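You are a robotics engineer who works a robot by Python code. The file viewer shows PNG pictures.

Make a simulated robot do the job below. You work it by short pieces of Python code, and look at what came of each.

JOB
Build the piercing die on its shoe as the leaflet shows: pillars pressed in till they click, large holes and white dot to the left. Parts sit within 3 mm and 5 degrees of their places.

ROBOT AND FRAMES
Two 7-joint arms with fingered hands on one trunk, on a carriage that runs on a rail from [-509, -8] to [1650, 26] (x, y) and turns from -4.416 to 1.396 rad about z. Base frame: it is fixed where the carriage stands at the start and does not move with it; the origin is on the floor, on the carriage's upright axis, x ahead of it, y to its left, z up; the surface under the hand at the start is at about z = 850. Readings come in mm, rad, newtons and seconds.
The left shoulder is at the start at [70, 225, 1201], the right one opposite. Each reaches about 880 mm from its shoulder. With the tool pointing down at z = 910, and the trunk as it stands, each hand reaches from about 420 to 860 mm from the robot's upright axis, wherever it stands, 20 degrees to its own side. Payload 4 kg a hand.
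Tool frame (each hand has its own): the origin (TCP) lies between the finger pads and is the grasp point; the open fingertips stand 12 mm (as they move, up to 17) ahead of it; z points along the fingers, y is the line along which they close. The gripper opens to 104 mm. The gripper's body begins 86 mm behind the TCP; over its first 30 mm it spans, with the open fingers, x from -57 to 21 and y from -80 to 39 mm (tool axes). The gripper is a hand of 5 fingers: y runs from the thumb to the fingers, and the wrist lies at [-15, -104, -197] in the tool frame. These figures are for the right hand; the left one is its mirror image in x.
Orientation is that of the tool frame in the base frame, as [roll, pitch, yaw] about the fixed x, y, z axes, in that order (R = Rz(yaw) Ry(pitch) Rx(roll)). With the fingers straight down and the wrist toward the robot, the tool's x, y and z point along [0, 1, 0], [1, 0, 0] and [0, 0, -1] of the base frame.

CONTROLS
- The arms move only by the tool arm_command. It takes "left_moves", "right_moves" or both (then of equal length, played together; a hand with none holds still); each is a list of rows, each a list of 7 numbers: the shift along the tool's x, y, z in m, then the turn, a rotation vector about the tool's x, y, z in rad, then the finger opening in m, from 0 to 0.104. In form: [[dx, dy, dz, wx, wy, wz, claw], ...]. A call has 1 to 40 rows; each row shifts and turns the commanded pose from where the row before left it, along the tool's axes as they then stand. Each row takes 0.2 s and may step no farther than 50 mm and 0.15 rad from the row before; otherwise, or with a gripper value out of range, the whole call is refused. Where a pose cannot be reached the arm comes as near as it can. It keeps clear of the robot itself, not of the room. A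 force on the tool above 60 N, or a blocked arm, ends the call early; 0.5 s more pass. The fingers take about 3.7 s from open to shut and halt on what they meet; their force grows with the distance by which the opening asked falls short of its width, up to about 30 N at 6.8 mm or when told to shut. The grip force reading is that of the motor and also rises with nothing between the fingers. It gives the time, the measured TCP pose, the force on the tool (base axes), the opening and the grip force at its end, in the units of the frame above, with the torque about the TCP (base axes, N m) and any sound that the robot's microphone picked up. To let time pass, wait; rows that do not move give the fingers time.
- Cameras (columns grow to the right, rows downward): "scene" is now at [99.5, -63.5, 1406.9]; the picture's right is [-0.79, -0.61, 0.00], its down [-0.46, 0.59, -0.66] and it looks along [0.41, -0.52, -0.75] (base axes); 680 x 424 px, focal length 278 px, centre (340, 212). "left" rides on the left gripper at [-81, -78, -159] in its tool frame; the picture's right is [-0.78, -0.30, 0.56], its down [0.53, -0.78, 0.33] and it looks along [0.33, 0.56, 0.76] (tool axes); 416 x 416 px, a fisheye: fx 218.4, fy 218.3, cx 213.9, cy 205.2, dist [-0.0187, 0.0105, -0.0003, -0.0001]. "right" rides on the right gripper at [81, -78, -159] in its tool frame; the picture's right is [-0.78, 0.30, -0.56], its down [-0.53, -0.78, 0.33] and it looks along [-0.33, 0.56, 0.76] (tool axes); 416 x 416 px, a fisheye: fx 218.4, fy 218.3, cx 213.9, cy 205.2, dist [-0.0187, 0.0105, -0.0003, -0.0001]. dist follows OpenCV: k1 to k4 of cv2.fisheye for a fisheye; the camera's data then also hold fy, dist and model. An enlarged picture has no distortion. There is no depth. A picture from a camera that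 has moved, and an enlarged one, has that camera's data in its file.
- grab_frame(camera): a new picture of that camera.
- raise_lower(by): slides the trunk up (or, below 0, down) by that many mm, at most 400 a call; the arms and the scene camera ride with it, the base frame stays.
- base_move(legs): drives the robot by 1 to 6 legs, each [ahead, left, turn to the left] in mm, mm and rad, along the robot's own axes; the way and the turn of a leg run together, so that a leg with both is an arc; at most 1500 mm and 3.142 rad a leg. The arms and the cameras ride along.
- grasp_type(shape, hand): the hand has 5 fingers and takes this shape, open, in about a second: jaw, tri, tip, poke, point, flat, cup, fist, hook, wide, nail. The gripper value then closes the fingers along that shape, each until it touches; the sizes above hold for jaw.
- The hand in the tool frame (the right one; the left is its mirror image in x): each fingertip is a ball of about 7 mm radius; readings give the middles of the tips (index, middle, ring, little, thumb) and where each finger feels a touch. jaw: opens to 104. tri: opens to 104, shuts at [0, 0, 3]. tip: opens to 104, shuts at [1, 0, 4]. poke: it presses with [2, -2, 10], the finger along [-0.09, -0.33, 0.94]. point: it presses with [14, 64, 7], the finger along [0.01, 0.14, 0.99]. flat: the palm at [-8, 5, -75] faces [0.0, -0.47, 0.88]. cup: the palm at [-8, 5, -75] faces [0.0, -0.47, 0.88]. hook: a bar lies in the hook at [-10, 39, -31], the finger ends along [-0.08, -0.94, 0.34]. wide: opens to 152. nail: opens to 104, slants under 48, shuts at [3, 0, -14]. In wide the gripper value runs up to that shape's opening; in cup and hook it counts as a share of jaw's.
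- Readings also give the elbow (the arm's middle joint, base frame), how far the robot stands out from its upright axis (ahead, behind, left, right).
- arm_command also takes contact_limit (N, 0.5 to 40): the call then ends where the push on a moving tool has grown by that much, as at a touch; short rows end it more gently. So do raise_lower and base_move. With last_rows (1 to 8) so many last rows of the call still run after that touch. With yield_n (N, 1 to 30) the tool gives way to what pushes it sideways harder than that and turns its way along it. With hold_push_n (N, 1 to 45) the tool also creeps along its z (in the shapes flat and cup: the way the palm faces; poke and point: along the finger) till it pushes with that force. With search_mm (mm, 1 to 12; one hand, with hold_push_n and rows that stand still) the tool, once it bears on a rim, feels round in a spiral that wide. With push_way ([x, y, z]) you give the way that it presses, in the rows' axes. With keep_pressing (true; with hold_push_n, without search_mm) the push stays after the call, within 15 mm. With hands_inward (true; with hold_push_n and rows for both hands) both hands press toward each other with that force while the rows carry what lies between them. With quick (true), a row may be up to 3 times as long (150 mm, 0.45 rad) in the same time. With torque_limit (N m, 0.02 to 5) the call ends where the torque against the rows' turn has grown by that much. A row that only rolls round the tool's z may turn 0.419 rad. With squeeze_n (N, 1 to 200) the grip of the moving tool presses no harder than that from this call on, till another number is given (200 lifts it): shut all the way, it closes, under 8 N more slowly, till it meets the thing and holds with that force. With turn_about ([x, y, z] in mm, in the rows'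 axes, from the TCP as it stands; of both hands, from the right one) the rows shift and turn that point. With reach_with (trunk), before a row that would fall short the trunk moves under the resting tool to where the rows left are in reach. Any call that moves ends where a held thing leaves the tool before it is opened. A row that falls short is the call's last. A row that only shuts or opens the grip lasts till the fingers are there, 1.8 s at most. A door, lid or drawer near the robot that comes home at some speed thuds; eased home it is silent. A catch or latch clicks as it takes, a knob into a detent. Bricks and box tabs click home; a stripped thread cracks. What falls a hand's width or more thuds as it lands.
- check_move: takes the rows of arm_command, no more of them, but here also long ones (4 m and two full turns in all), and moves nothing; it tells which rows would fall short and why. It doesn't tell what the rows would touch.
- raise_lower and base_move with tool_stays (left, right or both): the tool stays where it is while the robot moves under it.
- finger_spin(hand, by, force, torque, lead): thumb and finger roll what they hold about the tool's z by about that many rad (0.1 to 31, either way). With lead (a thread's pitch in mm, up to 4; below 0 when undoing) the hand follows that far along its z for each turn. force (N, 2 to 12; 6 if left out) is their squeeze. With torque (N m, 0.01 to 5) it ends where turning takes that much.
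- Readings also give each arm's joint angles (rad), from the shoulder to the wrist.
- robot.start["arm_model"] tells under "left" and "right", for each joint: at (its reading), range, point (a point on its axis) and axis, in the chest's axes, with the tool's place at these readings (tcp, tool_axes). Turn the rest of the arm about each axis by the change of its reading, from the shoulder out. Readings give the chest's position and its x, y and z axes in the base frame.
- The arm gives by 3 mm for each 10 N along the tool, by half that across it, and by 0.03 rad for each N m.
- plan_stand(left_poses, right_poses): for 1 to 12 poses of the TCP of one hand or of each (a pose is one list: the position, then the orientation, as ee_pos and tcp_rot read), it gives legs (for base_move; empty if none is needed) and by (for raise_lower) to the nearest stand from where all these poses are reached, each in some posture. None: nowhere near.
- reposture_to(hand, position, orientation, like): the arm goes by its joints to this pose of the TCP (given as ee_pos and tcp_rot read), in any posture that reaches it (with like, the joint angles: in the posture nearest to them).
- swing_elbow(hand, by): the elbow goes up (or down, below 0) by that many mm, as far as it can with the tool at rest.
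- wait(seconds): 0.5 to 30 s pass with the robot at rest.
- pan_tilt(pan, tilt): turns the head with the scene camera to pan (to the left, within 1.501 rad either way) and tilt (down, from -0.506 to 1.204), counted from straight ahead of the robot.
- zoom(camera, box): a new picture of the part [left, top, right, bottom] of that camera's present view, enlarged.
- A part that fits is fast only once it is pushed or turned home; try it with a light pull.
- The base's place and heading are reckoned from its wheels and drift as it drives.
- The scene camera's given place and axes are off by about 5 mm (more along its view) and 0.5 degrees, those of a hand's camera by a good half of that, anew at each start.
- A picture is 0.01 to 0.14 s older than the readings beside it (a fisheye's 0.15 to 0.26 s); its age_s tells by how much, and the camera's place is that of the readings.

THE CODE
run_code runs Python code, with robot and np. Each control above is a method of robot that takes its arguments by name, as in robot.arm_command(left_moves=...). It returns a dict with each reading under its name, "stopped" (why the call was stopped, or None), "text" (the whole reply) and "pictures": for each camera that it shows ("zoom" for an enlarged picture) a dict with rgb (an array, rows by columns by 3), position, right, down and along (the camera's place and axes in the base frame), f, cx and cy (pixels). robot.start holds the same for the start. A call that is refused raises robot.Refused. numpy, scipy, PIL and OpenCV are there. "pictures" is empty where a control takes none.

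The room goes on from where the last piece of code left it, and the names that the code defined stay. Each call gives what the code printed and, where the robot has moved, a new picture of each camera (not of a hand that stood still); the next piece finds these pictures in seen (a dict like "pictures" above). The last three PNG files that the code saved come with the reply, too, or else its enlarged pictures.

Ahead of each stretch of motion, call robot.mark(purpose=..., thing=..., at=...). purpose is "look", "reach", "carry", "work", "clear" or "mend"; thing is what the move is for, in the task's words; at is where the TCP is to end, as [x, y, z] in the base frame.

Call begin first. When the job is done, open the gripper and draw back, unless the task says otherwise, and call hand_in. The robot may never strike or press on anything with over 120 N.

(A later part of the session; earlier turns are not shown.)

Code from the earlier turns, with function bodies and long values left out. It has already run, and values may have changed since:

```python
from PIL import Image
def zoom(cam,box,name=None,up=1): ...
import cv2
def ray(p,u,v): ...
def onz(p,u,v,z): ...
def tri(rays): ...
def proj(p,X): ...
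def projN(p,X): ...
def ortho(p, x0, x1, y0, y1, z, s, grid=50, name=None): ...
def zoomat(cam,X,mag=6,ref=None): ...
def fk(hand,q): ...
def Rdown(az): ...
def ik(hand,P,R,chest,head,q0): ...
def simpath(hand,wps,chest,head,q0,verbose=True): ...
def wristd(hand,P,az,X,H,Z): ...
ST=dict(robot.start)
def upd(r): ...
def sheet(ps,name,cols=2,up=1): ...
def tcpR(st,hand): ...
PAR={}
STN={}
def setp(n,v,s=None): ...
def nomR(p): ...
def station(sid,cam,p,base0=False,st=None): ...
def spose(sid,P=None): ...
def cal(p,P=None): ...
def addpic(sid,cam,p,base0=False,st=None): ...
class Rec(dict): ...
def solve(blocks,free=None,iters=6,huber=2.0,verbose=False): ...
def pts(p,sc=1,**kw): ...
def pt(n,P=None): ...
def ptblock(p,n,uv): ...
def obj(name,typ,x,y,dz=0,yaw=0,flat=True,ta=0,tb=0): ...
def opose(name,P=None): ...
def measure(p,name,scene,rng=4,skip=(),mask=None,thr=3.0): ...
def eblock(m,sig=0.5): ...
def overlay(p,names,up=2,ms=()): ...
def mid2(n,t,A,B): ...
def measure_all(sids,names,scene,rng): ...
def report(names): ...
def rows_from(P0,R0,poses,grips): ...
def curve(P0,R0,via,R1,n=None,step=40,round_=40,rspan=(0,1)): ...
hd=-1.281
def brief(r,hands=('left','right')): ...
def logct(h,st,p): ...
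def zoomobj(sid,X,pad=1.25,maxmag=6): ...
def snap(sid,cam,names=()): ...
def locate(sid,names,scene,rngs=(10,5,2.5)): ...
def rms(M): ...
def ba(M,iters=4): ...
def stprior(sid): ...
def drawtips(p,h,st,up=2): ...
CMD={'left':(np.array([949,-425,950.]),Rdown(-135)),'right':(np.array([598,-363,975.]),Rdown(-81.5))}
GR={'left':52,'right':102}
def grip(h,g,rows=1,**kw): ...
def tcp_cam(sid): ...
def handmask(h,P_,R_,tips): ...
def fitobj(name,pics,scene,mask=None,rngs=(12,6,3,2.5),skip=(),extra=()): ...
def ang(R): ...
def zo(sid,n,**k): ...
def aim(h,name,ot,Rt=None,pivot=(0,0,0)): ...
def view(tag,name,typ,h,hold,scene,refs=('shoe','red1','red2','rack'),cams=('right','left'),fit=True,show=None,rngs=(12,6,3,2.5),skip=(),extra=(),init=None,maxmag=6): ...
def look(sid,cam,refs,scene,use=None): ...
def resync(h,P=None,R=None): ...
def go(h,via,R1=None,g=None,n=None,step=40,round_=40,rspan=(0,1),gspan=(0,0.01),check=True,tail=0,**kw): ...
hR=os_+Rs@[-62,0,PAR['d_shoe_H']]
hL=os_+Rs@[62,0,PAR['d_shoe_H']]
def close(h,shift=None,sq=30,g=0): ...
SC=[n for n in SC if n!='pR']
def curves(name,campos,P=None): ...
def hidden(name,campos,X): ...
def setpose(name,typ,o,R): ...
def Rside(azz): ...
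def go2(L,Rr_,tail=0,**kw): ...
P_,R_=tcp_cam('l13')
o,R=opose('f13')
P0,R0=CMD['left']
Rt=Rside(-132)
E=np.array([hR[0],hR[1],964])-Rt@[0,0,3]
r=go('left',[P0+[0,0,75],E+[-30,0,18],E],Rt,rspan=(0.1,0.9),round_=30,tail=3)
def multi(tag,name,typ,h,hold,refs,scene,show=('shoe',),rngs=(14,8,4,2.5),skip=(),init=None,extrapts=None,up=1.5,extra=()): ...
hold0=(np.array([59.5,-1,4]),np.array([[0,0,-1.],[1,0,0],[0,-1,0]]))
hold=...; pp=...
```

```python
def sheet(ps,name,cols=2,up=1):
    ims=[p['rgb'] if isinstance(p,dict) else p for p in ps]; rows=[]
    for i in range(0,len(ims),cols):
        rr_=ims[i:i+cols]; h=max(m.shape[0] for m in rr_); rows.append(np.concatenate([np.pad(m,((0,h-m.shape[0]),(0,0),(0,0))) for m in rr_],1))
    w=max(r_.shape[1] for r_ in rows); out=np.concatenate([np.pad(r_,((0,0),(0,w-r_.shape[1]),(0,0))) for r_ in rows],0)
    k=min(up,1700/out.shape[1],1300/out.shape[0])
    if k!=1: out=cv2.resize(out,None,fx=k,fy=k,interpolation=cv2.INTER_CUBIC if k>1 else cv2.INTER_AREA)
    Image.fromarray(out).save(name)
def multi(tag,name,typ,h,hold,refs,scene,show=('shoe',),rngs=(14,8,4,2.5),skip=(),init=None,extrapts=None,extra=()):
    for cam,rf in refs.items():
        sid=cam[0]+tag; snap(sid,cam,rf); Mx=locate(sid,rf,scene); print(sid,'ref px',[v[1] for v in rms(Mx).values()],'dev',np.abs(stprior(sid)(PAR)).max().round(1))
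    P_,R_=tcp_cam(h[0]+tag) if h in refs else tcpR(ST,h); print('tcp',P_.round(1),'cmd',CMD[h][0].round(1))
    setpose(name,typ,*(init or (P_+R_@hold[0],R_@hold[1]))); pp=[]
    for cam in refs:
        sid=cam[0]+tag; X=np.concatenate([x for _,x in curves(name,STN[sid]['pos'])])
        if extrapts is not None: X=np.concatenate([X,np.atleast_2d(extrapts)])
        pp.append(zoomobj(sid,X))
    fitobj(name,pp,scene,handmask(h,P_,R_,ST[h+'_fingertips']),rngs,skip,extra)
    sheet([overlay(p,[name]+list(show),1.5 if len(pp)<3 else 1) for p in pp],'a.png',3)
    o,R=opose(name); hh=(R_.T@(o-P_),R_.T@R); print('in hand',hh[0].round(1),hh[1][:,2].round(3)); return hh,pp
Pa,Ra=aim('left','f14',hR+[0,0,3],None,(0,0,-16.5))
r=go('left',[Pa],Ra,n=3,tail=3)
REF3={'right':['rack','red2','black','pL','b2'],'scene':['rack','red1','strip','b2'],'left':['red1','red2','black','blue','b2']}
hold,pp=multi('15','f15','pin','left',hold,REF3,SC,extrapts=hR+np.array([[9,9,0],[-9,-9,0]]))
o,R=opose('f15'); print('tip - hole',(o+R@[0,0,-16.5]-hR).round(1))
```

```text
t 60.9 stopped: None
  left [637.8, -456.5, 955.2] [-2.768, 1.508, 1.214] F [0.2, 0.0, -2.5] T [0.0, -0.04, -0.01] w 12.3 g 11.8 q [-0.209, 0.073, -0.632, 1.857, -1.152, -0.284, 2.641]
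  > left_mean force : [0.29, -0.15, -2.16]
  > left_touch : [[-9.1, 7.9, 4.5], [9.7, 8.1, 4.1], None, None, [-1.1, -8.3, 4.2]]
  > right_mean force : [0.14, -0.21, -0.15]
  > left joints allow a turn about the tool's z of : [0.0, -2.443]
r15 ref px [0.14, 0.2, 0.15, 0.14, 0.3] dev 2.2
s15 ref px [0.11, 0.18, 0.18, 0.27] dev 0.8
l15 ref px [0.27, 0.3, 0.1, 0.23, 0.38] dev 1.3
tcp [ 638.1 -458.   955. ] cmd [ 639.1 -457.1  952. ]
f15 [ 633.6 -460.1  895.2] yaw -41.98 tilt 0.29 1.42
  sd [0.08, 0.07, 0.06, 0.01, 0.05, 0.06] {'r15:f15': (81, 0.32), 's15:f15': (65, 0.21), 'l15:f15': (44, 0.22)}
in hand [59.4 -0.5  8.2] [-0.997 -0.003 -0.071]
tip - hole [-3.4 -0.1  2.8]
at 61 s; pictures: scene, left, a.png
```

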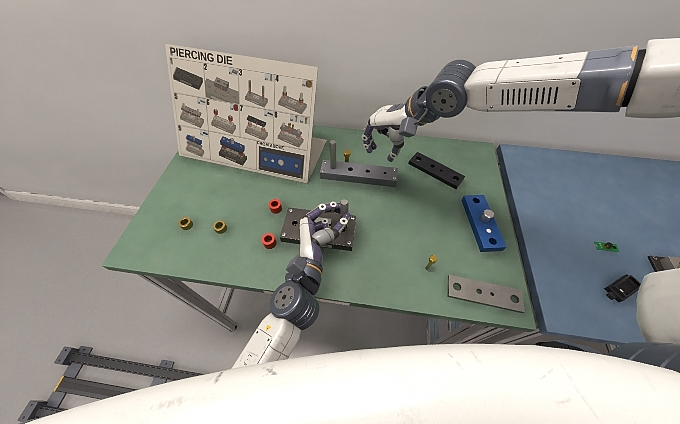

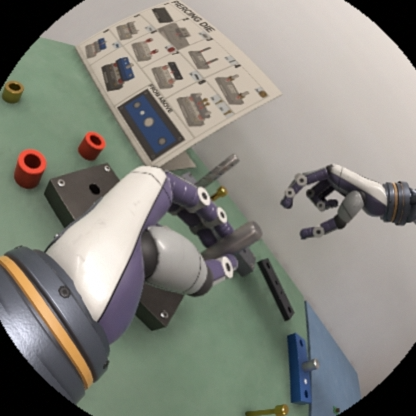

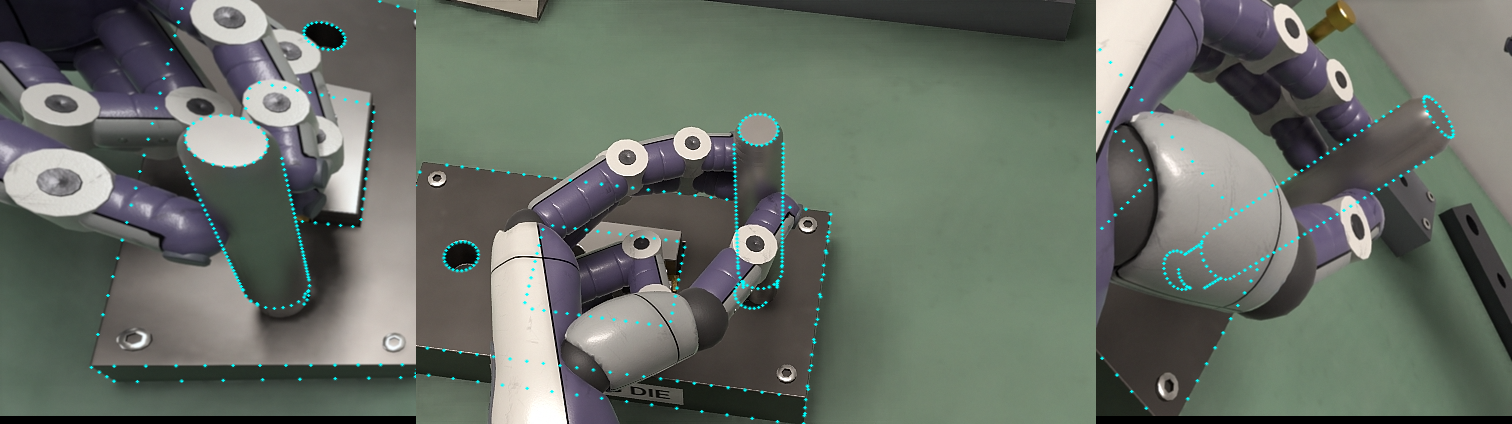

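```python
Pa,Ra=aim('left','f15',hR+[0,0,1.8],None,(0,0,-16.5))
r=go('left',[Pa],Ra,n=2,tail=3)
hold,pp=multi('16','f16','pin','left',hold,REF3,SC,extrapts=hR+np.array([[9,9,0],[-9,-9,0]]))
o,R=opose('f16'); print('tip - hole',(o+R@[0,0,-16.5]-hR).round(1))
```

```text
t 62.0 stopped: None
  left [640.1, -454.6, 952.9] [-3.1, 1.499, 0.88] F [0.1, 0.5, -1.9] T [0.04, -0.02, 0.01] w 12.3 g 12.3 q [-0.209, 0.082, -0.632, 1.861, -1.159, -0.288, 2.627]
  > left_mean force : [0.18, 0.2, -2.3]
  > left_touch : [[-8.9, 8.5, 5.0], [9.0, 8.9, 4.2], None, None, [-1.2, -8.8, 4.0]]
  > right_mean force : [-0.05, 0.24, -0.37]
  > left joints allow a turn about the tool's z of : [0.0, -2.443]
r16 ref px [0.13, 0.18, 0.15, 0.13, 0.33] dev 2.1
s16 ref px [0.1, 0.18, 0.19, 0.28] dev 0.7
l16 ref px [0.26, 0.23, 0.09, 0.24, 0.38] dev 2.2
tcp [ 639.7 -456.7  954.8] cmd [ 640.7 -456.6  951. ]
f16 [ 636.5 -459.3  894.8] yaw -41.98 tilt 0.01 0.13
  sd [0.1, 0.07, 0.06, 0.01, 0.05, 0.07] {'r16:f16': (81, 0.23), 's16:f16': (58, 0.16), 'l16:f16': (44, 0.17)}
in hand [59.6 -0.4  8.5] [-0.997 -0.003 -0.073]
tip - hole [-0.1  0.6  2.4]
at 62 s; pictures: scene, a.png
```

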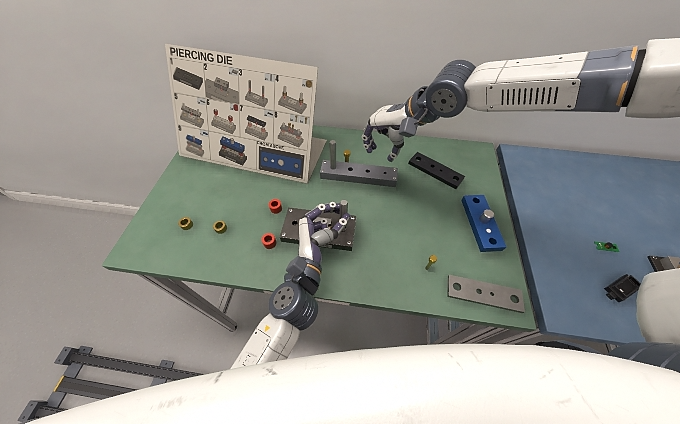

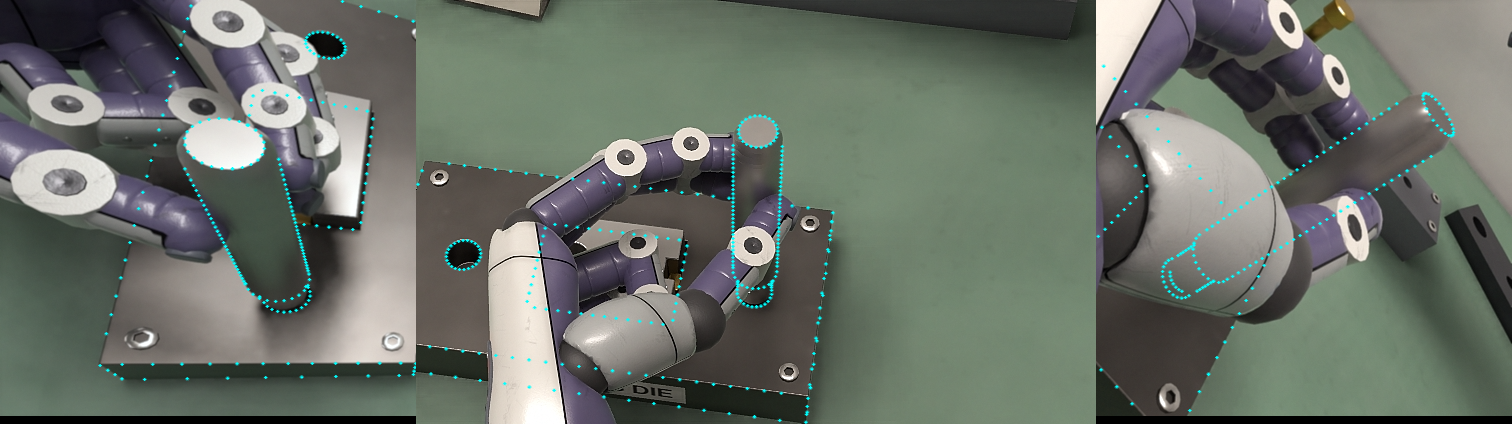

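```python
robot.mark(purpose='work',thing='pillar',at=[float(hR[0]),float(hR[1]),936])
P0,R0=CMD['left']
r=go('left',[P0+[0,-0.4,-3],P0+[0,-0.4,-22]],n=8,round_=1,contact_limit=7)
hold_,pp=multi('17','f17','pin','left',hold,{k:REF3[k] for k in ('right','scene')},SC,extrapts=hR+np.array([[9,9,0],[-9,-9,0]]),skip=('spig','bot'))
o,R=opose('f17'); print('shoulder - hole',(o-hR).round(1))
```

```text
t 64.2 stopped: None
  left [639.3, -455.6, 932.0] [-3.127, 1.501, 0.855] F [-0.1, -0.4, 3.5] T [-0.09, -0.02, 0.02] w 12.4 g 11.9 q [-0.26, 0.0, -0.545, 1.792, -1.379, -0.164, 2.78]
  > left_touch : [[-9.7, 9.2, 5.5], [8.1, 8.1, 3.8], None, None, [-2.1, -8.4, 3.5]]
  > left joints allow a turn about the tool's z of : [0.0, 0.0]
  > heard : snap
r17 ref px [0.16, 0.19, 0.15, 0.27, 0.31] dev 2.1
s17 ref px [0.11, 0.17, 0.2, 0.29] dev 0.7
tcp [ 639.3 -455.6  932. ] cmd [ 640.7 -457.   929. ]
f17 [ 636.4 -460.   876.4] yaw -41.89 tilt -0.02 0.09
  sd [0.12, 0.08, 0.12, 0.01, 0.06, 0.09] {'r17:f17': (81, 0.28), 's17:f17': (57, 0.25)}
in hand [55.1  0.8  9.1] [-0.997 -0.    -0.071]
shoulder - hole [-0.2 -0.1  0.5]
at 64 s; pictures: scene, left, a.png
```

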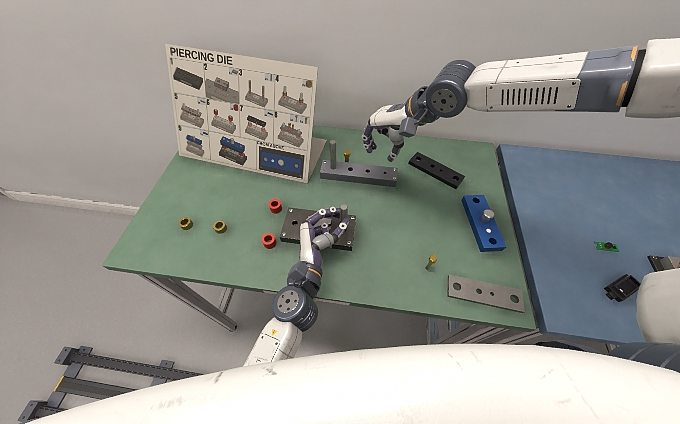

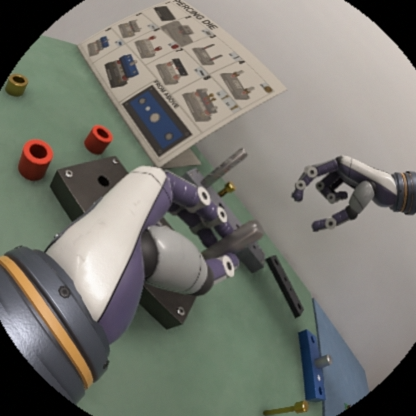

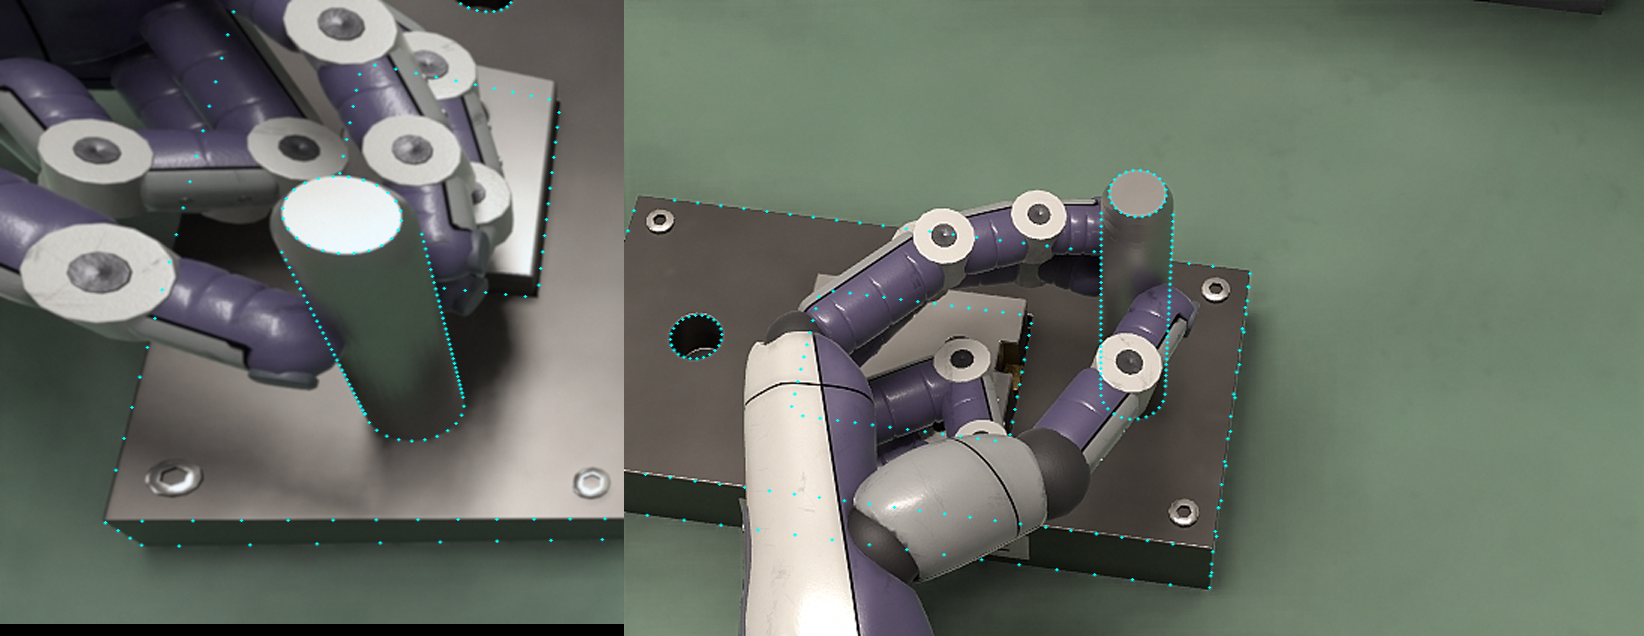

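```python
P0,R0=CMD['left']
r=go('left',[P0+[0,0,6]],n=3,tail=3,contact_limit=9)
hold_,pp=multi('18','f18','pin','left',hold,{k:REF3[k] for k in ('right','scene')},SC,init=opose('f17'),skip=('spig','bot'))
o,R=opose('f18'); print('shoulder - hole',(o-hR).round(1))
```

```text
t 65.5 stopped: None
  left [639.6, -456.1, 935.4] [-3.07, 1.497, 0.91] F [-1.0, 1.1, -6.6] T [0.05, 0.05, 0.03] w 12.7 g 12.4 q [-0.244, 0.03, -0.576, 1.806, -1.297, -0.206, 2.724]
  > left_mean force : [-0.13, 0.59, -6.25]
  > left_touch : [[-9.2, 8.6, 4.6], [10.1, 7.6, 3.6], None, None, [-0.3, -8.7, 3.7]]
  > right_mean force : [0.14, 0.26, 0.17]
  > left joints allow a turn about the tool's z of : [0.0, -2.618]
r18 ref px [0.17, 0.2, 0.14, 0.25, 0.29] dev 1.8
s18 ref px [0.11, 0.15, 0.19, 0.27] dev 0.8
tcp [ 639.6 -456.1  935.4] cmd [ 640.7 -457.   935. ]
f18 [ 636.4 -460.   876.2] yaw -41.89 tilt -0.01 0.01
  sd [0.12, 0.07, 0.12, 0.01, 0.06, 0.09] {'r18:f18': (82, 0.23), 's18:f18': (56, 0.34)}
in hand [58.6  0.6  9.4] [-0.997 -0.005 -0.074]
shoulder - hole [-0.1 -0.1  0.4]
at 66 s; pictures: scene, a.png
```

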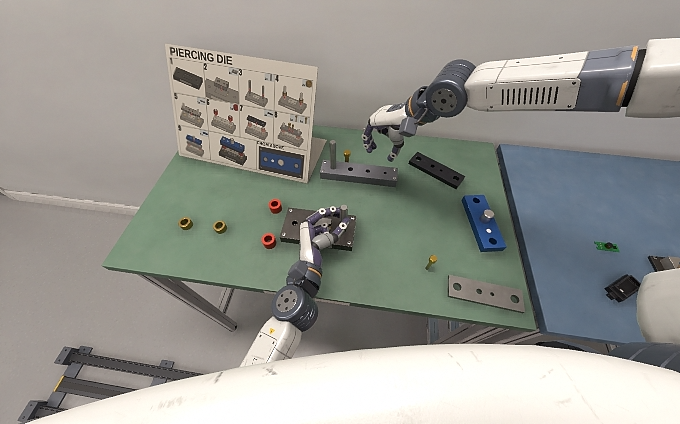

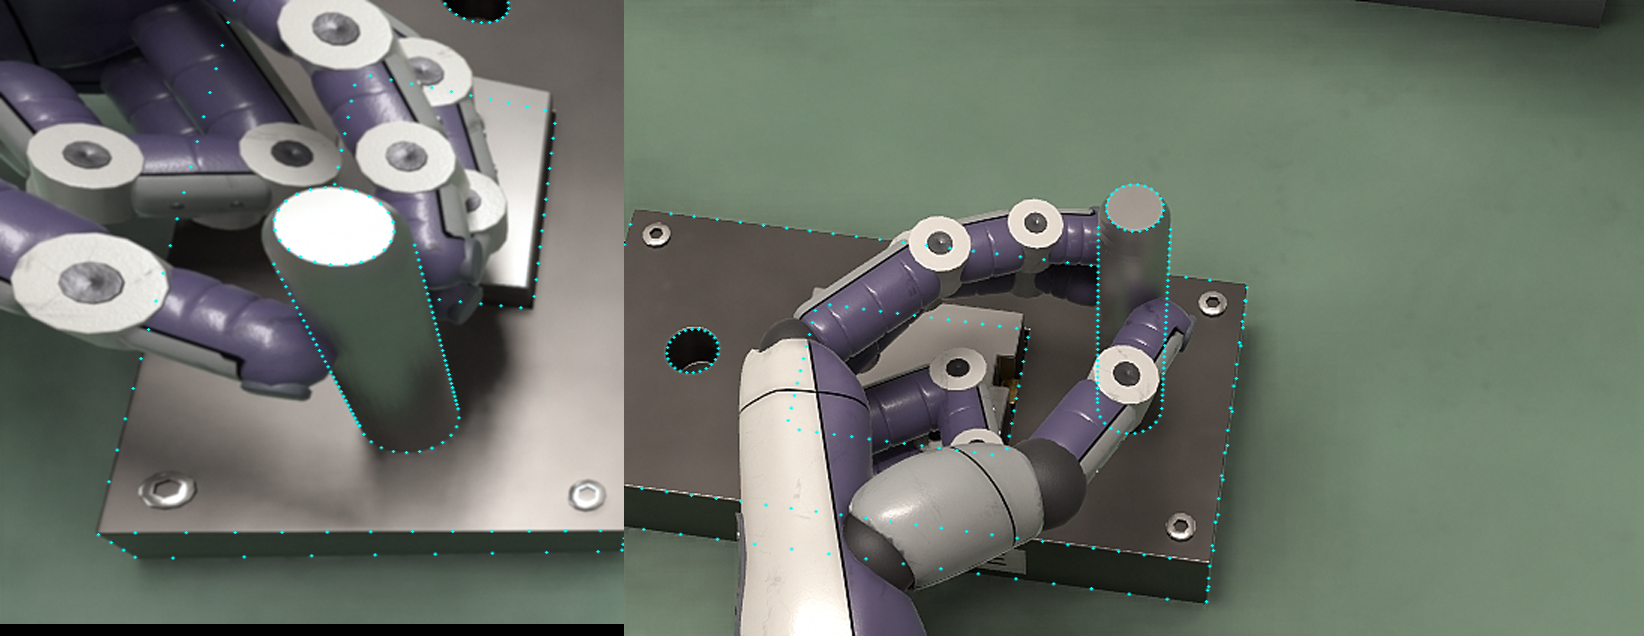

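```python
setpose('PR','pin',hR,np.eye(3)); SC=SC+['PR']
robot.mark(purpose='clear',thing='pillar',at=[668,-427,950])
grip('left',34)
P0,R0=CMD['left']; op,_=opose('pL'); Rg=Rdown(-75); G=np.array([op[0],op[1],940])-Rg@[0,0.8,0]; ob2,_=opose('b2'); print(G,ob2)
robot.mark(purpose='reach',thing='pillar',at=[float(v) for v in G])
go2(dict(via=[P0+[28,31,14],(790,-420,985),(ob2[0],ob2[1],945)],R1=Rdown(-135),g=48,round_=[15,40],rspan=(0.1,0.95)),
    dict(via=[(G[0],G[1],1005),G],R1=Rg,round_=15,step=22,rspan=(0,0.7),delay=9),tail=3)
p19,M19=look('r19','right',['pL','rack','shoe','puL','black'],SC,use=['pL','rack','shoe'])
P_,R_=tcp_cam('r19'); print('pillar in tool',(R_.T@(np.array([op[0],op[1],935])-P_)).round(1), ST['right_fingertips'])
sheet([drawtips(p19[0],'right',ST,2),overlay(p19[3],['pL','rack','puL'],2)],'a.png')
```

```text
t 67.9 stopped: None
  left [639.7, -455.7, 935.4] [-3.075, 1.501, 0.905] F [0.2, 0.6, 0.1] T [0.0, 0.0, -0.01] w 34.5 g 0.1 q [-0.248, 0.021, -0.567, 1.805, -1.316, -0.194, 2.737]
  > left_mean force : [0.18, -0.46, -0.73]
  > right_mean force : [0.01, 0.2, -0.08]
  > left joints allow a turn about the tool's z of : [0.0, 0.0]
  tips [[-8.3, 24.4, 3.9], [9.0, 24.2, 4.5], [0.2, -25.1, 3.8]]
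[ 696.24909946 -658.4035745   940.        ] [ 951.16818653 -424.3204023   851.18391269]
t 73.5 stopped: None
  left [951.3, -423.7, 947.3] [3.139, 0.003, -0.786] F [0.3, 0.1, 0.7] T [0.0, 0.03, -0.02] w 46.9 g 0.1 q [1.894, 0.922, -2.478, 1.737, -0.768, 0.379, 2.173]
  right [696.1, -657.1, 940.0] [3.136, -0.004, 0.262] F [-0.3, -0.2, 0.2] T [-0.03, 0.01, -0.01] w 36.9 g 0.0 q [1.606, 0.295, -2.101, 1.342, 0.983, -0.853, 1.471]
  > left_mean force : [0.22, 0.07, 0.35]
  > right_mean force : [0.11, -0.48, 0.1]
  > left joints allow a turn about the tool's z of : [5.76, 0.0]
  > right joints allow a turn about the tool's z of : [1.396, -0.524]
r19 {'r19:pL': (60, 0.59), 'r19:rack': (150, 0.14), 'r19:shoe': (93, 0.24)} [ 1.   0.6 -0.5  0.4  0.7 -0.1]
tcp by camera [ 696.8 -658.   939.5] az -75.03 tilt -0.11 -0.20 | cmd [ 696.2 -658.4  940. ] az -75.00 tilt -0.00 0.00
pillar in tool [-0.6  1.   4.5] [[8.5, 26.1, 4.7], [-9.0, 26.1, 4.5], [-25.0, -7.4, -56.6], [-36.2, -8.5, -62.2], [-0.7, -26.9, 3.4]]
at 73 s; pictures: scene, right, left, a.png
```

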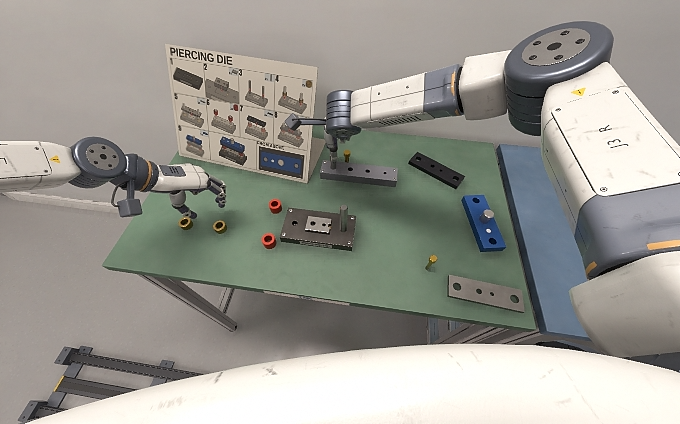

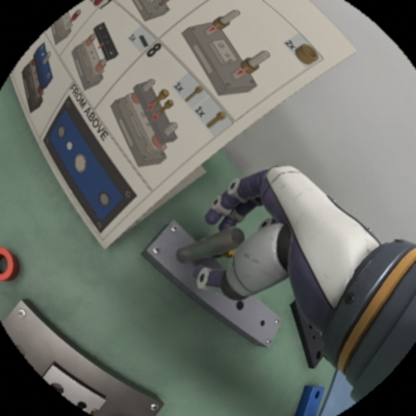

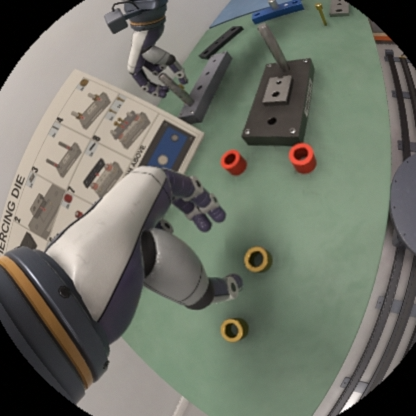

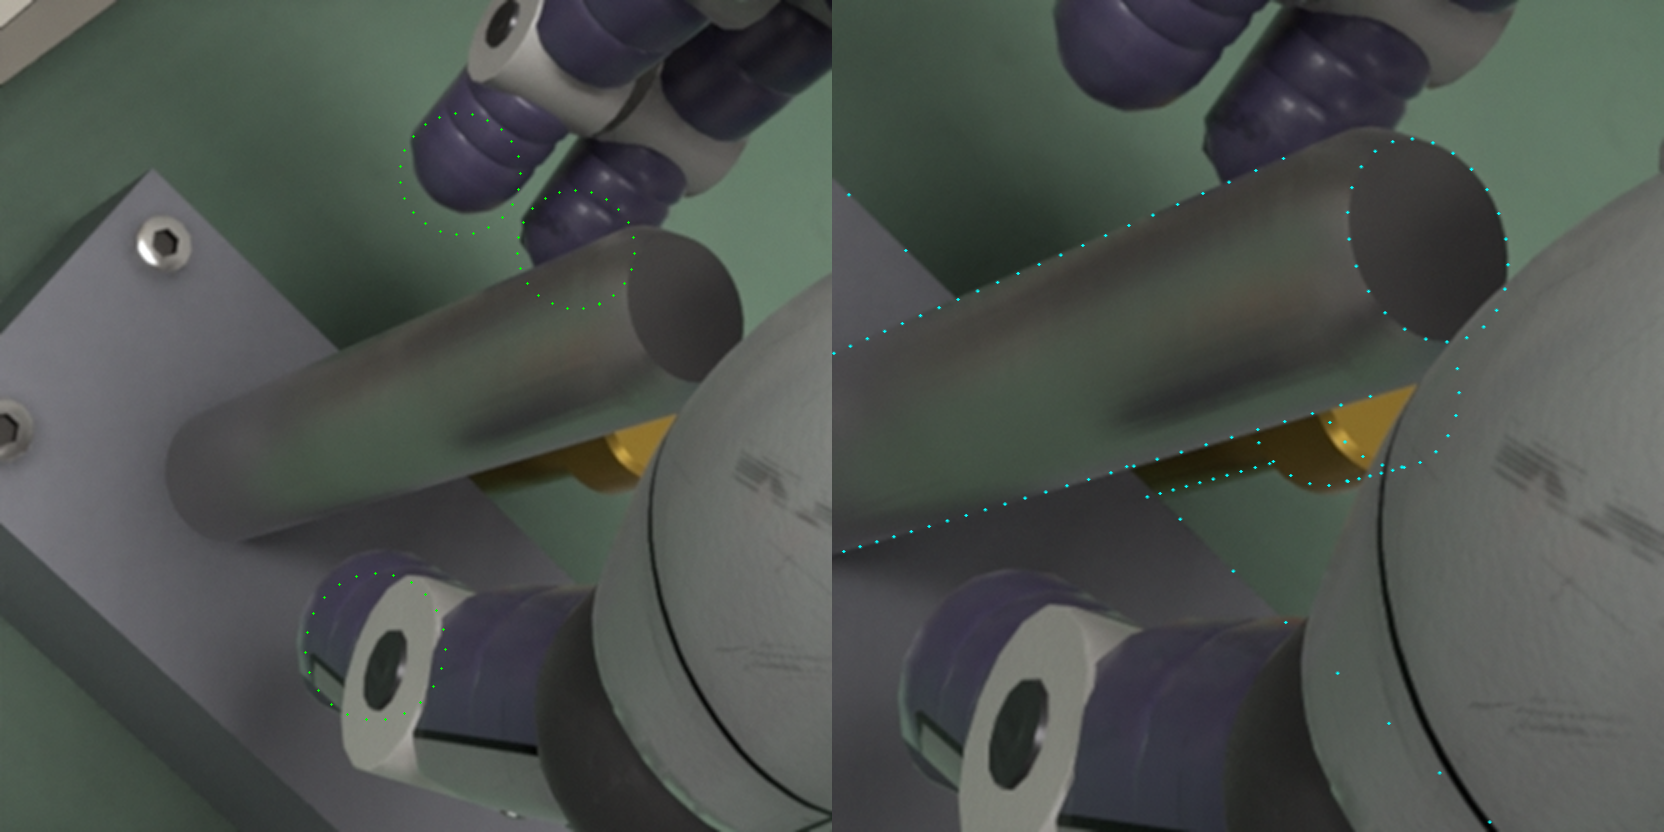

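```python
r=close('right',None,10)
robot.mark(purpose='carry',thing='pillar',at=[float(hL[0]),float(hL[1]),957])
P0,R0=CMD['right']; Pg=P0.copy()
r=go('right',[P0+[0,0,7]],n=2,tail=4); print([r['right_fingertips'][i] for i in (0,1,4)])
p=robot.zoom(camera='right',box=[170,195,270,295])['pictures']['zoom']; sheet([p],'a.png',1,2)
```

```text
t 75.2 stopped: None
  right [696.1, -657.1, 940.2] [3.136, -0.004, 0.262] F [0.7, -1.9, 1.1] T [-0.01, 0.01, 0.01] w 7.2 g 7.3 q [1.606, 0.295, -2.101, 1.342, 0.983, -0.853, 1.471]
  > left_mean force : [-0.17, -0.05, -0.07]
  > right_mean force : [0.05, -0.4, 0.32]
  > right_touch : [[6.2, 6.2, 4.3], [-5.5, 7.1, 5.3], None, None, [0.1, -9.3, 3.1]]
  > right joints allow a turn about the tool's z of : [1.396, -0.524]
  tips [[9.3, 9.5, 4.1], [-8.4, 10.6, 5.4], [0.3, -13.6, 3.2]]
t 76.5 stopped: None
  right [696.1, -658.7, 946.5] [3.136, -0.004, 0.262] F [0.7, -0.4, -2.5] T [-0.01, 0.04, 0.0] w 8.7 g 9.5 q [1.618, 0.302, -2.094, 1.354, 0.993, -0.862, 1.463]
  > left_mean force : [0.05, -0.26, -0.08]
  > right_mean force : [-0.23, -0.21, -1.89]
  > right_touch : [[5.9, 5.9, 4.5], [-6.3, 6.4, 4.1], None, None, [0.5, -9.7, 3.1]]
  > right joints allow a turn about the tool's z of : [1.396, -0.524]
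[[9.3, 9.5, 4.1], [-8.6, 11.1, 3.1], [0.3, -13.6, 3.2]]
at 77 s; pictures: scene, right, a.png
```

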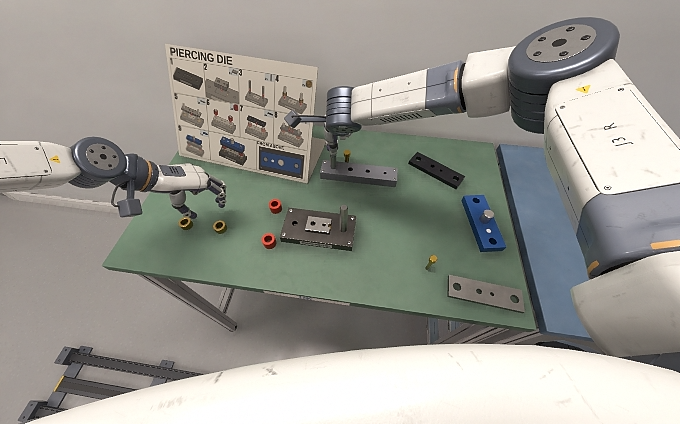

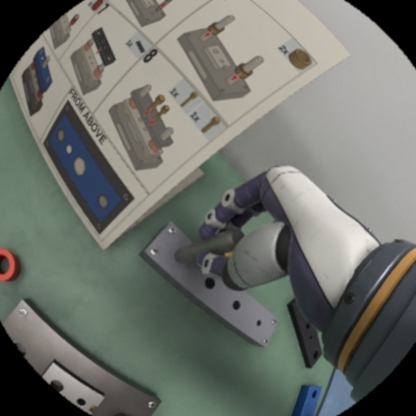

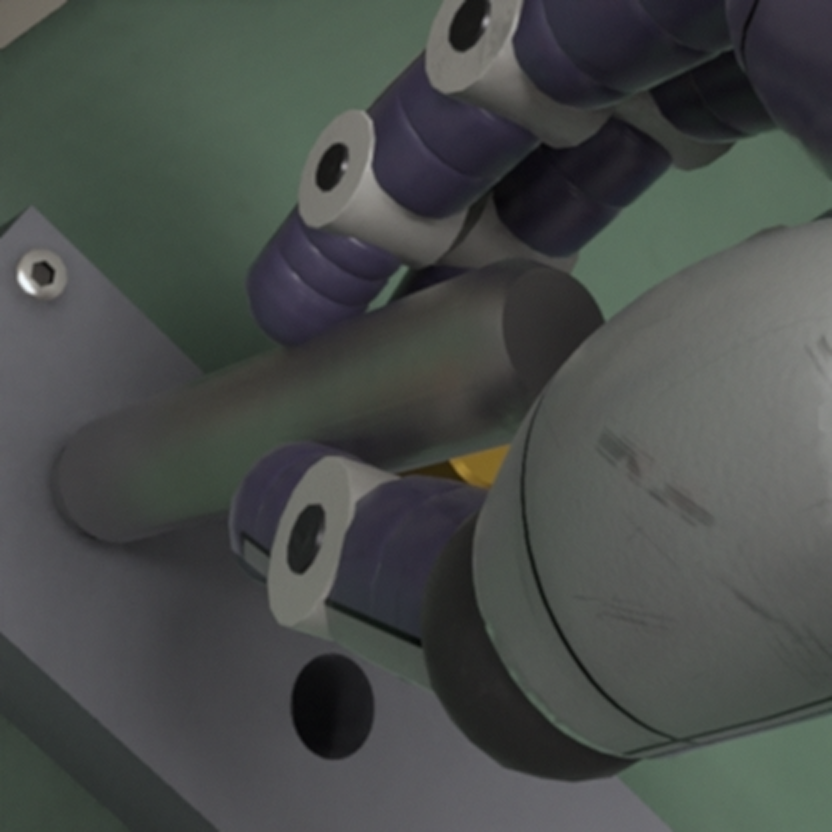

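```python
SC=[n for n in SC if n!='pL']
P0,R0=CMD['right']; d=np.array([hL[0]-op[0],hL[1]-op[1],0])
r=go('right',[Pg+[0,0,29],Pg+d+[0,0,20]],step=15,round_=8,tail=3)
if not r['stopped']:
    hold=(np.array([0,0,60.5]),np.diag([1.,-1,-1]))
    REFB={'right':['red1','red2','b2','shoe'],'left':['shoe','red1','red2','rack','b2'],'scene':['rack','red1','strip','b2']}
    hold,pp=multi('20','f20','pin','right',hold,REFB,SC,extrapts=hL+np.array([[9,9,0],[-9,-9,0]]))
    o,R=opose('f20'); print('tip - hole',(o+R@[0,0,-16.5]-hL).round(1))
```

```text
t 81.2 stopped: None
  right [760.0, -456.9, 960.1] [3.136, -0.004, 0.262] F [-0.8, 0.0, -2.0] T [0.01, 0.0, 0.03] w 8.8 g 9.5 q [1.588, 0.141, -1.988, 1.81, 0.82, -1.328, 1.93]
  > left_mean force : [-0.28, 0.07, -0.11]
  > right_mean force : [-0.01, 0.35, -1.93]
  > right_touch : [[6.1, 6.4, 3.8], [-6.3, 7.2, 3.6], None, None, [-0.2, -9.6, 3.3]]
  > right joints allow a turn about the tool's z of : [1.571, -1.047]
r20 ref px [0.12, 0.28, 0.34, 0.2] dev 1.4
l20 ref px [0.13, 0.2, 0.28, 0.15, 0.42] dev 1.2
s20 ref px [0.14, 0.15, 0.18, 0.28] dev 0.8
tcp [ 761.5 -456.6  960.6] cmd [ 760.4 -457.3  960. ]
f20 [ 763.4 -456.9  900.3] yaw 15.04 tilt 0.47 -2.38
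  sd [0.06, 0.07, 0.09, 0.01, 0.07, 0.06] {'r20:f20': (49, 0.34), 'l20:f20': (95, 0.19), 's20:f20': (37, 0.2)}
in hand [ 1.5  0.5 60.3] [-0.038 -0.    -0.999]
tip - hole [3.5 1.4 7.9]
at 81 s; pictures: scene, right, a.png
```

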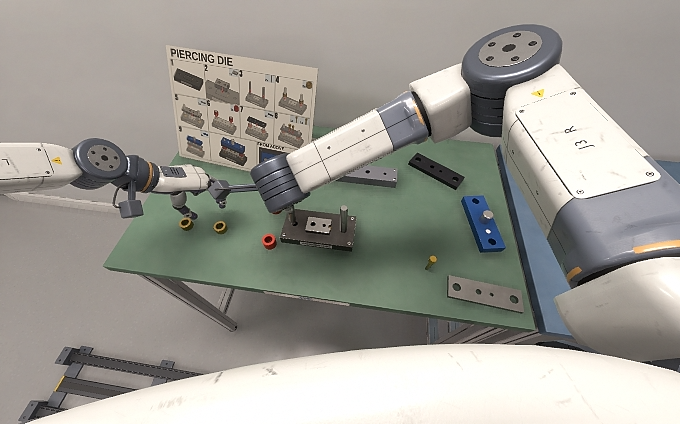

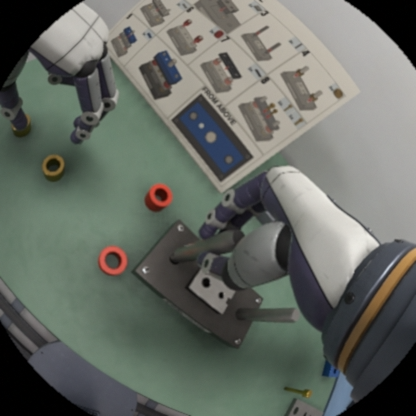

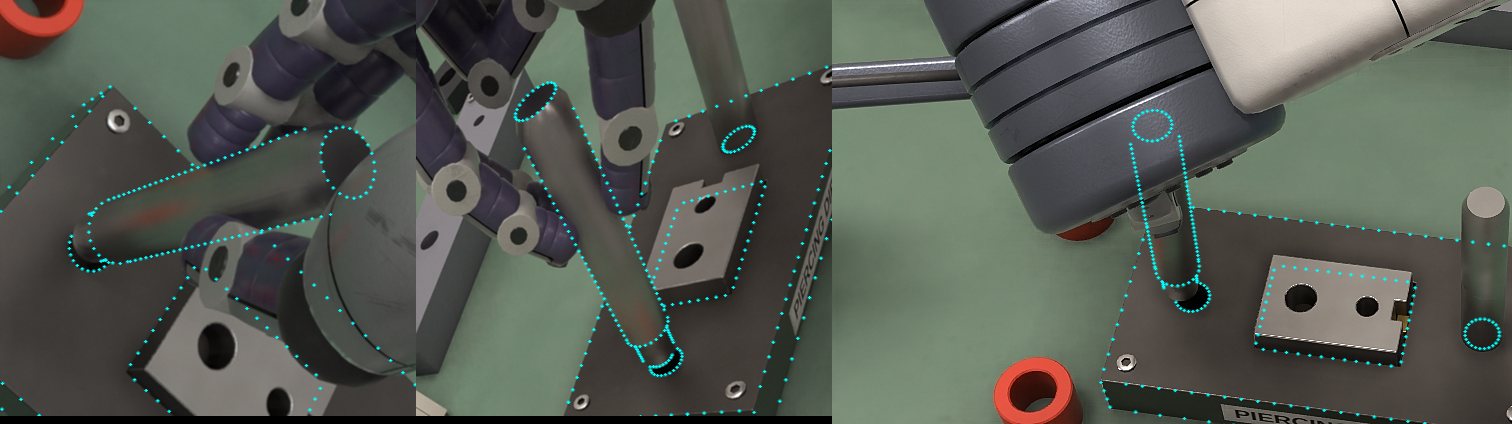

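```python
Pa,Ra=aim('right','f20',hL+[0,0,2.5],None,(0,0,-16.5))
r=go('right',[Pa],Ra,n=2,tail=3)
hold,pp=multi('21','f21','pin','right',hold,REFB,SC,extrapts=hL+np.array([[9,9,0],[-9,-9,0]]))
o,R=opose('f21'); e=o+R@[0,0,-16.5]-hL; print('tip - hole',e.round(1))
if np.linalg.norm(e[:2])<1.5 and R[2,2]>np.cos(np.radians(1.2)):
    robot.mark(purpose='work',thing='pillar',at=[float(hL[0]),float(hL[1]),936])
    P0,R0=CMD['right']
    r=go('right',[P0+[-e[0],-e[1],-2],P0+[-e[0],-e[1],-e[2]-16.5-3.5]],n=8,round_=1,tail=1,contact_limit=9)
    hold_,pp=multi('22','f22','pin','right',hold,{k:REFB[k] for k in ('left','scene')},SC,skip=('spig','bot'))
    o,R=opose('f22'); print('shoulder - hole',(o-hL).round(1))
```

```text
t 82.3 stopped: None
  right [761.0, -458.0, 954.2] [-3.14, 0.039, 0.261] F [0.5, 0.5, -2.0] T [0.02, -0.01, -0.01] w 8.8 g 9.8 q [1.593, 0.108, -2.007, 1.775, 0.848, -1.337, 1.913]
  > left_mean force : [-0.04, -0.1, -0.07]
  > right_mean force : [-0.2, 0.17, -2.17]
  > right_touch : [[6.1, 6.0, 4.2], [-6.2, 6.8, 3.3], None, None, [-0.7, -9.3, 3.5]]
  > right joints allow a turn about the tool's z of : [1.745, -1.047]
r21 ref px [0.26, 0.25, 0.37, 0.24] dev 1.7
l21 ref px [0.19, 0.19, 0.27, 0.22, 0.54] dev 1.3
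s21 ref px [0.11, 0.16, 0.18, 0.25] dev 0.8
tcp [ 761.8 -458.2  954.3] cmd [ 760.  -458.1  954.7]
f21 [ 761.1 -458.8  894. ] yaw 14.99 tilt 0.07 0.01
  sd [0.06, 0.06, 0.09, 0.01, 0.07, 0.07] {'r21:f21': (48, 0.21), 'l21:f21': (93, 0.21), 's21:f21': (40, 0.24)}
in hand [ 1.5  0.6 60.3] [-0.04  -0.001 -0.999]
tip - hole [ 0.5 -0.7  1.7]
t 84.4 stopped: None
  right [760.1, -457.6, 935.4] [3.141, 0.039, 0.26] F [0.4, 1.0, 4.0] T [0.05, -0.03, 0.03] w 8.8 g 9.6 q [1.553, 0.103, -2.026, 1.754, 0.806, -1.325, 1.925]
  > right_touch : [[5.9, 6.4, 4.0], [-5.7, 7.1, 3.5], None, None, [-0.1, -8.9, 2.9]]
  > right joints allow a turn about the tool's z of : [1.745, -1.222]
  > heard : snap
l22 ref px [0.2, 0.21, 0.29, 0.13, 0.46] dev 1.2
s22 ref px [0.19, 0.17, 0.17, 0.31] dev 0.7
tcp [ 760.1 -457.6  935.4] cmd [ 759.5 -457.4  933. ]
f22 [ 760.7 -458.   876.6] yaw 14.90 tilt 0.13 -0.20
  sd [0.1, 0.09, 0.2, 0.01, 0.14, 0.19] {'l22:f22': (72, 0.19), 's22:f22': (26, 0.37)}
in hand [ 2.7  0.5 58.8] [-0.043  0.002 -0.999]
shoulder - hole [0.1 0.1 0.7]
at 84 s; pictures: scene, right, a.png
```

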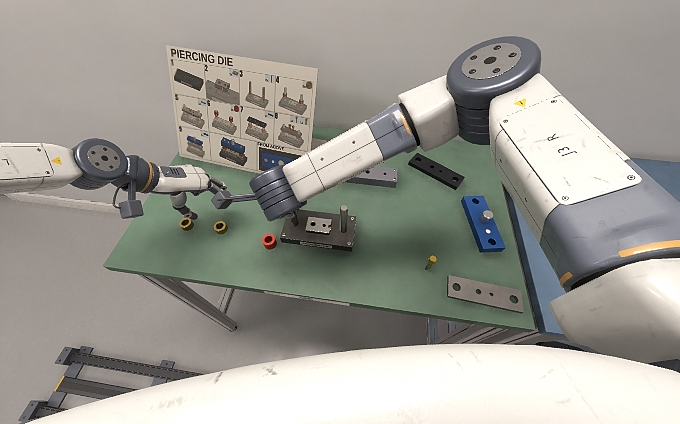

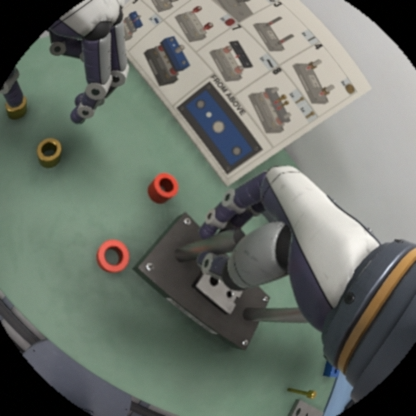

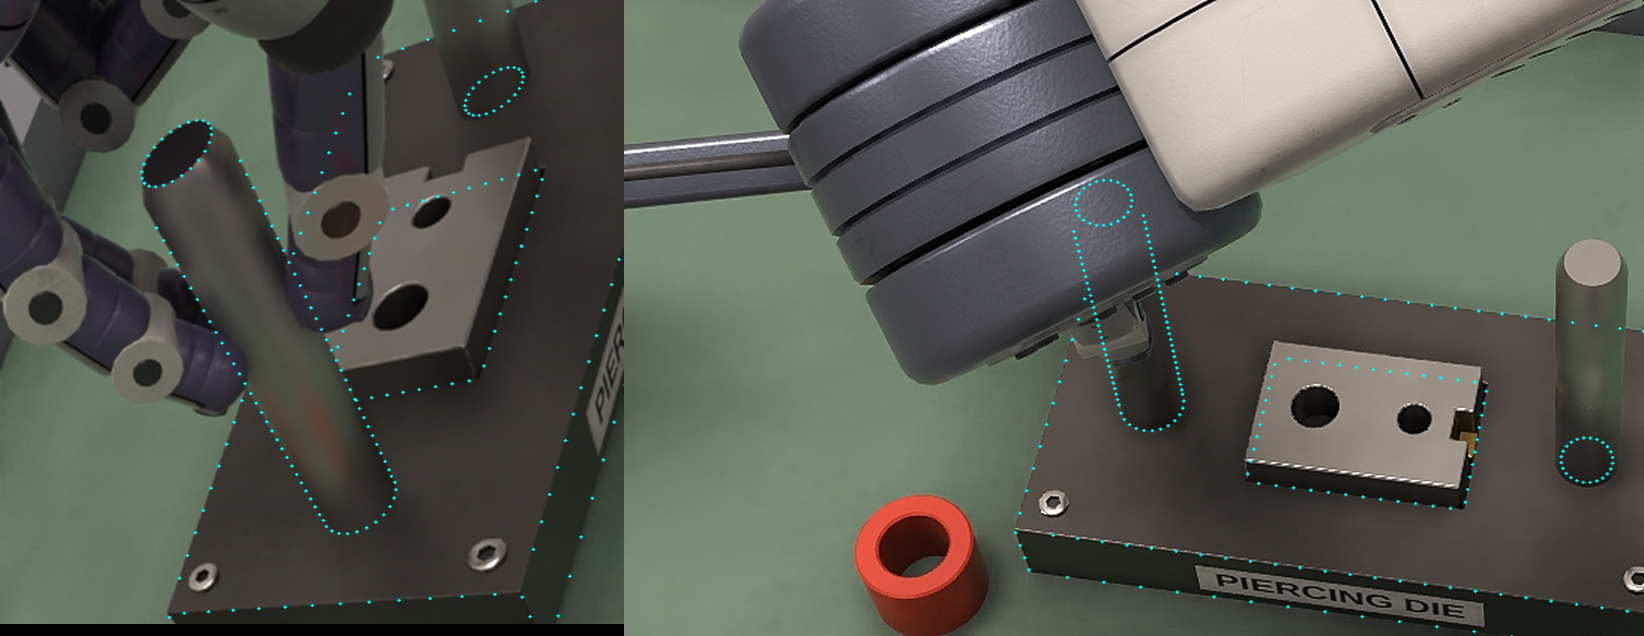

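```python
P0,R0=CMD['right']
r=go('right',[P0+[0,0,5.5]],n=3,tail=3,contact_limit=10)
hold_,pp=multi('23','f23','pin','right',hold,{k:REFB[k] for k in ('left','scene')},SC,init=opose('f22'),skip=('spig','bot'))
o,R=opose('f23'); print('shoulder - hole',(o-hL).round(1))
def chk(h,wps):
    P0,R0=CMD[h]; c_=[(np.array(p,float),Rdown(a) if np.isscalar(a) else a) for p,a in wps]
    print(robot.check_move(**{h+'_moves':rows_from(P0,R0,c_,[GR[h]]*len(c_))})['text'].split('\n')[0])
    simpath(h,[(str(i+1),p,R) for i,(p,R) in enumerate(c_)],np.array(ST['chest position']),hd,ST[h+'_joint angles'])
print(ST['chest position'])
chk('right',[((760,-458,1000),-75),((560,-440,1000),-85),((298,-357,930),-93.8),((298,-357,862),-93.8),((298,-357,950),-93.8),((560,-440,1000),-89),((698,-459,1000),-89),((698,-459,905),-89)])
chk('left',[((951,-424,866),-160),((951,-424,900),-160),((850,-450,1000),-160),((636,-460,1000),-160),((636,-460,895),-160),((636,-460,1000),-160),((850,-450,1000),-160),((1042,-420,900),-140),((1042,-420,866),-140),((760,-458,1000),-140),((760,-458,895),-140)])
```

```text
t 85.8 stopped: None
  right [758.9, -458.8, 938.0] [-3.138, 0.041, 0.261] F [2.6, 1.5, -5.1] T [-0.03, 0.03, 0.0] w 8.4 g 10.1 q [1.557, 0.105, -2.023, 1.759, 0.812, -1.328, 1.923]
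  > left_mean force : [-0.17, -0.06, 0.32]
  > right_mean force : [2.52, 0.38, -4.16]
  > right_touch : [[5.8, 5.7, 3.9], [-5.1, 7.3, 5.7], None, None, [-0.3, -9.0, 3.3]]
  > right joints allow a turn about the tool's z of : [1.745, -1.047]
l23 ref px [0.19, 0.23, 0.29, 0.1, 0.5] dev 1.7
s23 ref px [0.16, 0.2, 0.18, 0.33] dev 0.7
tcp [ 758.9 -458.8  938. ] cmd [ 759.5 -457.4  938.5]
f23 [ 760.6 -458.   876.3] yaw 14.90 tilt 0.15 -0.19
  sd [0.1, 0.09, 0.18, 0.01, 0.14, 0.19] {'l23:f23': (72, 0.2), 's23:f23': (30, 0.43)}
in hand [ 4.4 -0.1 61.6] [-0.045 -0.002 -0.999]
shoulder - hole [0.1 0.1 0.4]
[568.1, 9.0, 1288.4]
right hand would fall short: row 3, 4, 5, 6 (row 3: joint 4 at its end (1 is at the shoulder); short by 210.0 mm and 0.122 rad; another posture of the arm reaches the last pose; with reach_with the robot looks for a place from which the rows are in reach)
1          err   0.0 margin 0.57 q [ 1.57  0.19 -1.85  1.85  0.84 -1.43  1.83] elbow [ 425. -459. 1282.]
2          err   0.0 margin 0.14 q [ 1.53  0.74 -1.89  2.37  0.68 -1.57  1.94] elbow [ 240. -436. 1272.]
3          err  32.4 margin 0.00 q [ 1.25  1.79 -2.19  2.51  0.01 -0.96  1.73] elbow [  34. -162. 1296.]
4          err   0.0 margin 0.11 q [ 0.66  1.57 -1.82  2.4  -0.23 -1.06  2.01] elbow [  49. -228. 1269.]
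5          err  31.9 margin 0.00 q [ 1.41  1.88 -2.23  2.51  0.16 -0.9   1.55] elbow [  32. -131. 1291.]
6          err  41.8 margin 0.00 q [ 1.55  0.71 -1.91  2.36  0.71 -1.61  2.02] elbow [ 250. -440. 1275.]
7          err   0.0 margin 0.33 q [ 1.63  0.27 -1.91  1.98  0.9  -1.55  2.08] elbow [ 397. -462. 1300.]
8          err   0.0 margin 0.46 q [ 1.32  0.28 -1.89  1.85  0.62 -1.55  2.03] elbow [ 391. -451. 1200.]
left hand would fall short: row 5, 6 (row 5: the arm would meet the other arm; short by 97.0 mm and 0.0 rad; another posture of the arm reaches the last pose; with reach_with the robot looks for a place from which the rows are in reach)
1          err   0.0 margin 0.67 q [ 1.18  0.91 -1.66  1.41 -1.05  0.87  1.78] elbow [1108. -118. 1201.]
2          err   0.0 margin 1.00 q [ 1.17  0.95 -1.56  1.47 -1.12  0.94  1.87] elbow [1114. -107. 1206.]
3          err   0.0 margin 0.71 q [ 1.38  0.85 -1.58  1.69 -1.24  0.95  2.29] elbow [1104. -149. 1244.]
4          err   0.0 margin 0.29 q [ 1.91  0.21 -2.28  1.73 -0.86  0.31  2.58] elbow [ 948. -286. 1387.]
5          err   0.0 margin 0.20 q [ 1.69  0.14 -2.36  1.59 -0.89  0.19  2.48] elbow [ 931. -308. 1314.]
6          err   0.0 margin 0.22 q [ 1.93  0.18 -2.32  1.73 -0.75  0.28  2.49] elbow [ 941. -287. 1395.]
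7          err   0.0 margin 0.41 q [ 1.51  0.84 -1.76  1.69 -1.14  0.87  2.25] elbow [1103. -155. 1270.]
8          err   0.0 margin 0.81 q [ 1.13  1.08 -1.51  1.4  -1.09  0.84  1.98] elbow [1128.  -66. 1213.]
9          err   0.0 margin 1.08 q [ 1.04  1.04 -1.48  1.33 -1.09  0.81  1.92] elbow [1122.  -72. 1194.]
10         err   0.0 margin 0.23 q [ 0.57  0.3  -0.49  1.88 -2.25  1.61  2.77] elbow [ 945. -152. 1022.]
11         err   0.0 margin 0.35 q [ 0.39  0.26 -0.48  1.74 -2.36  1.42  2.57] elbow [ 919. -107.  989.]
at 86 s; pictures: scene, a.png
```

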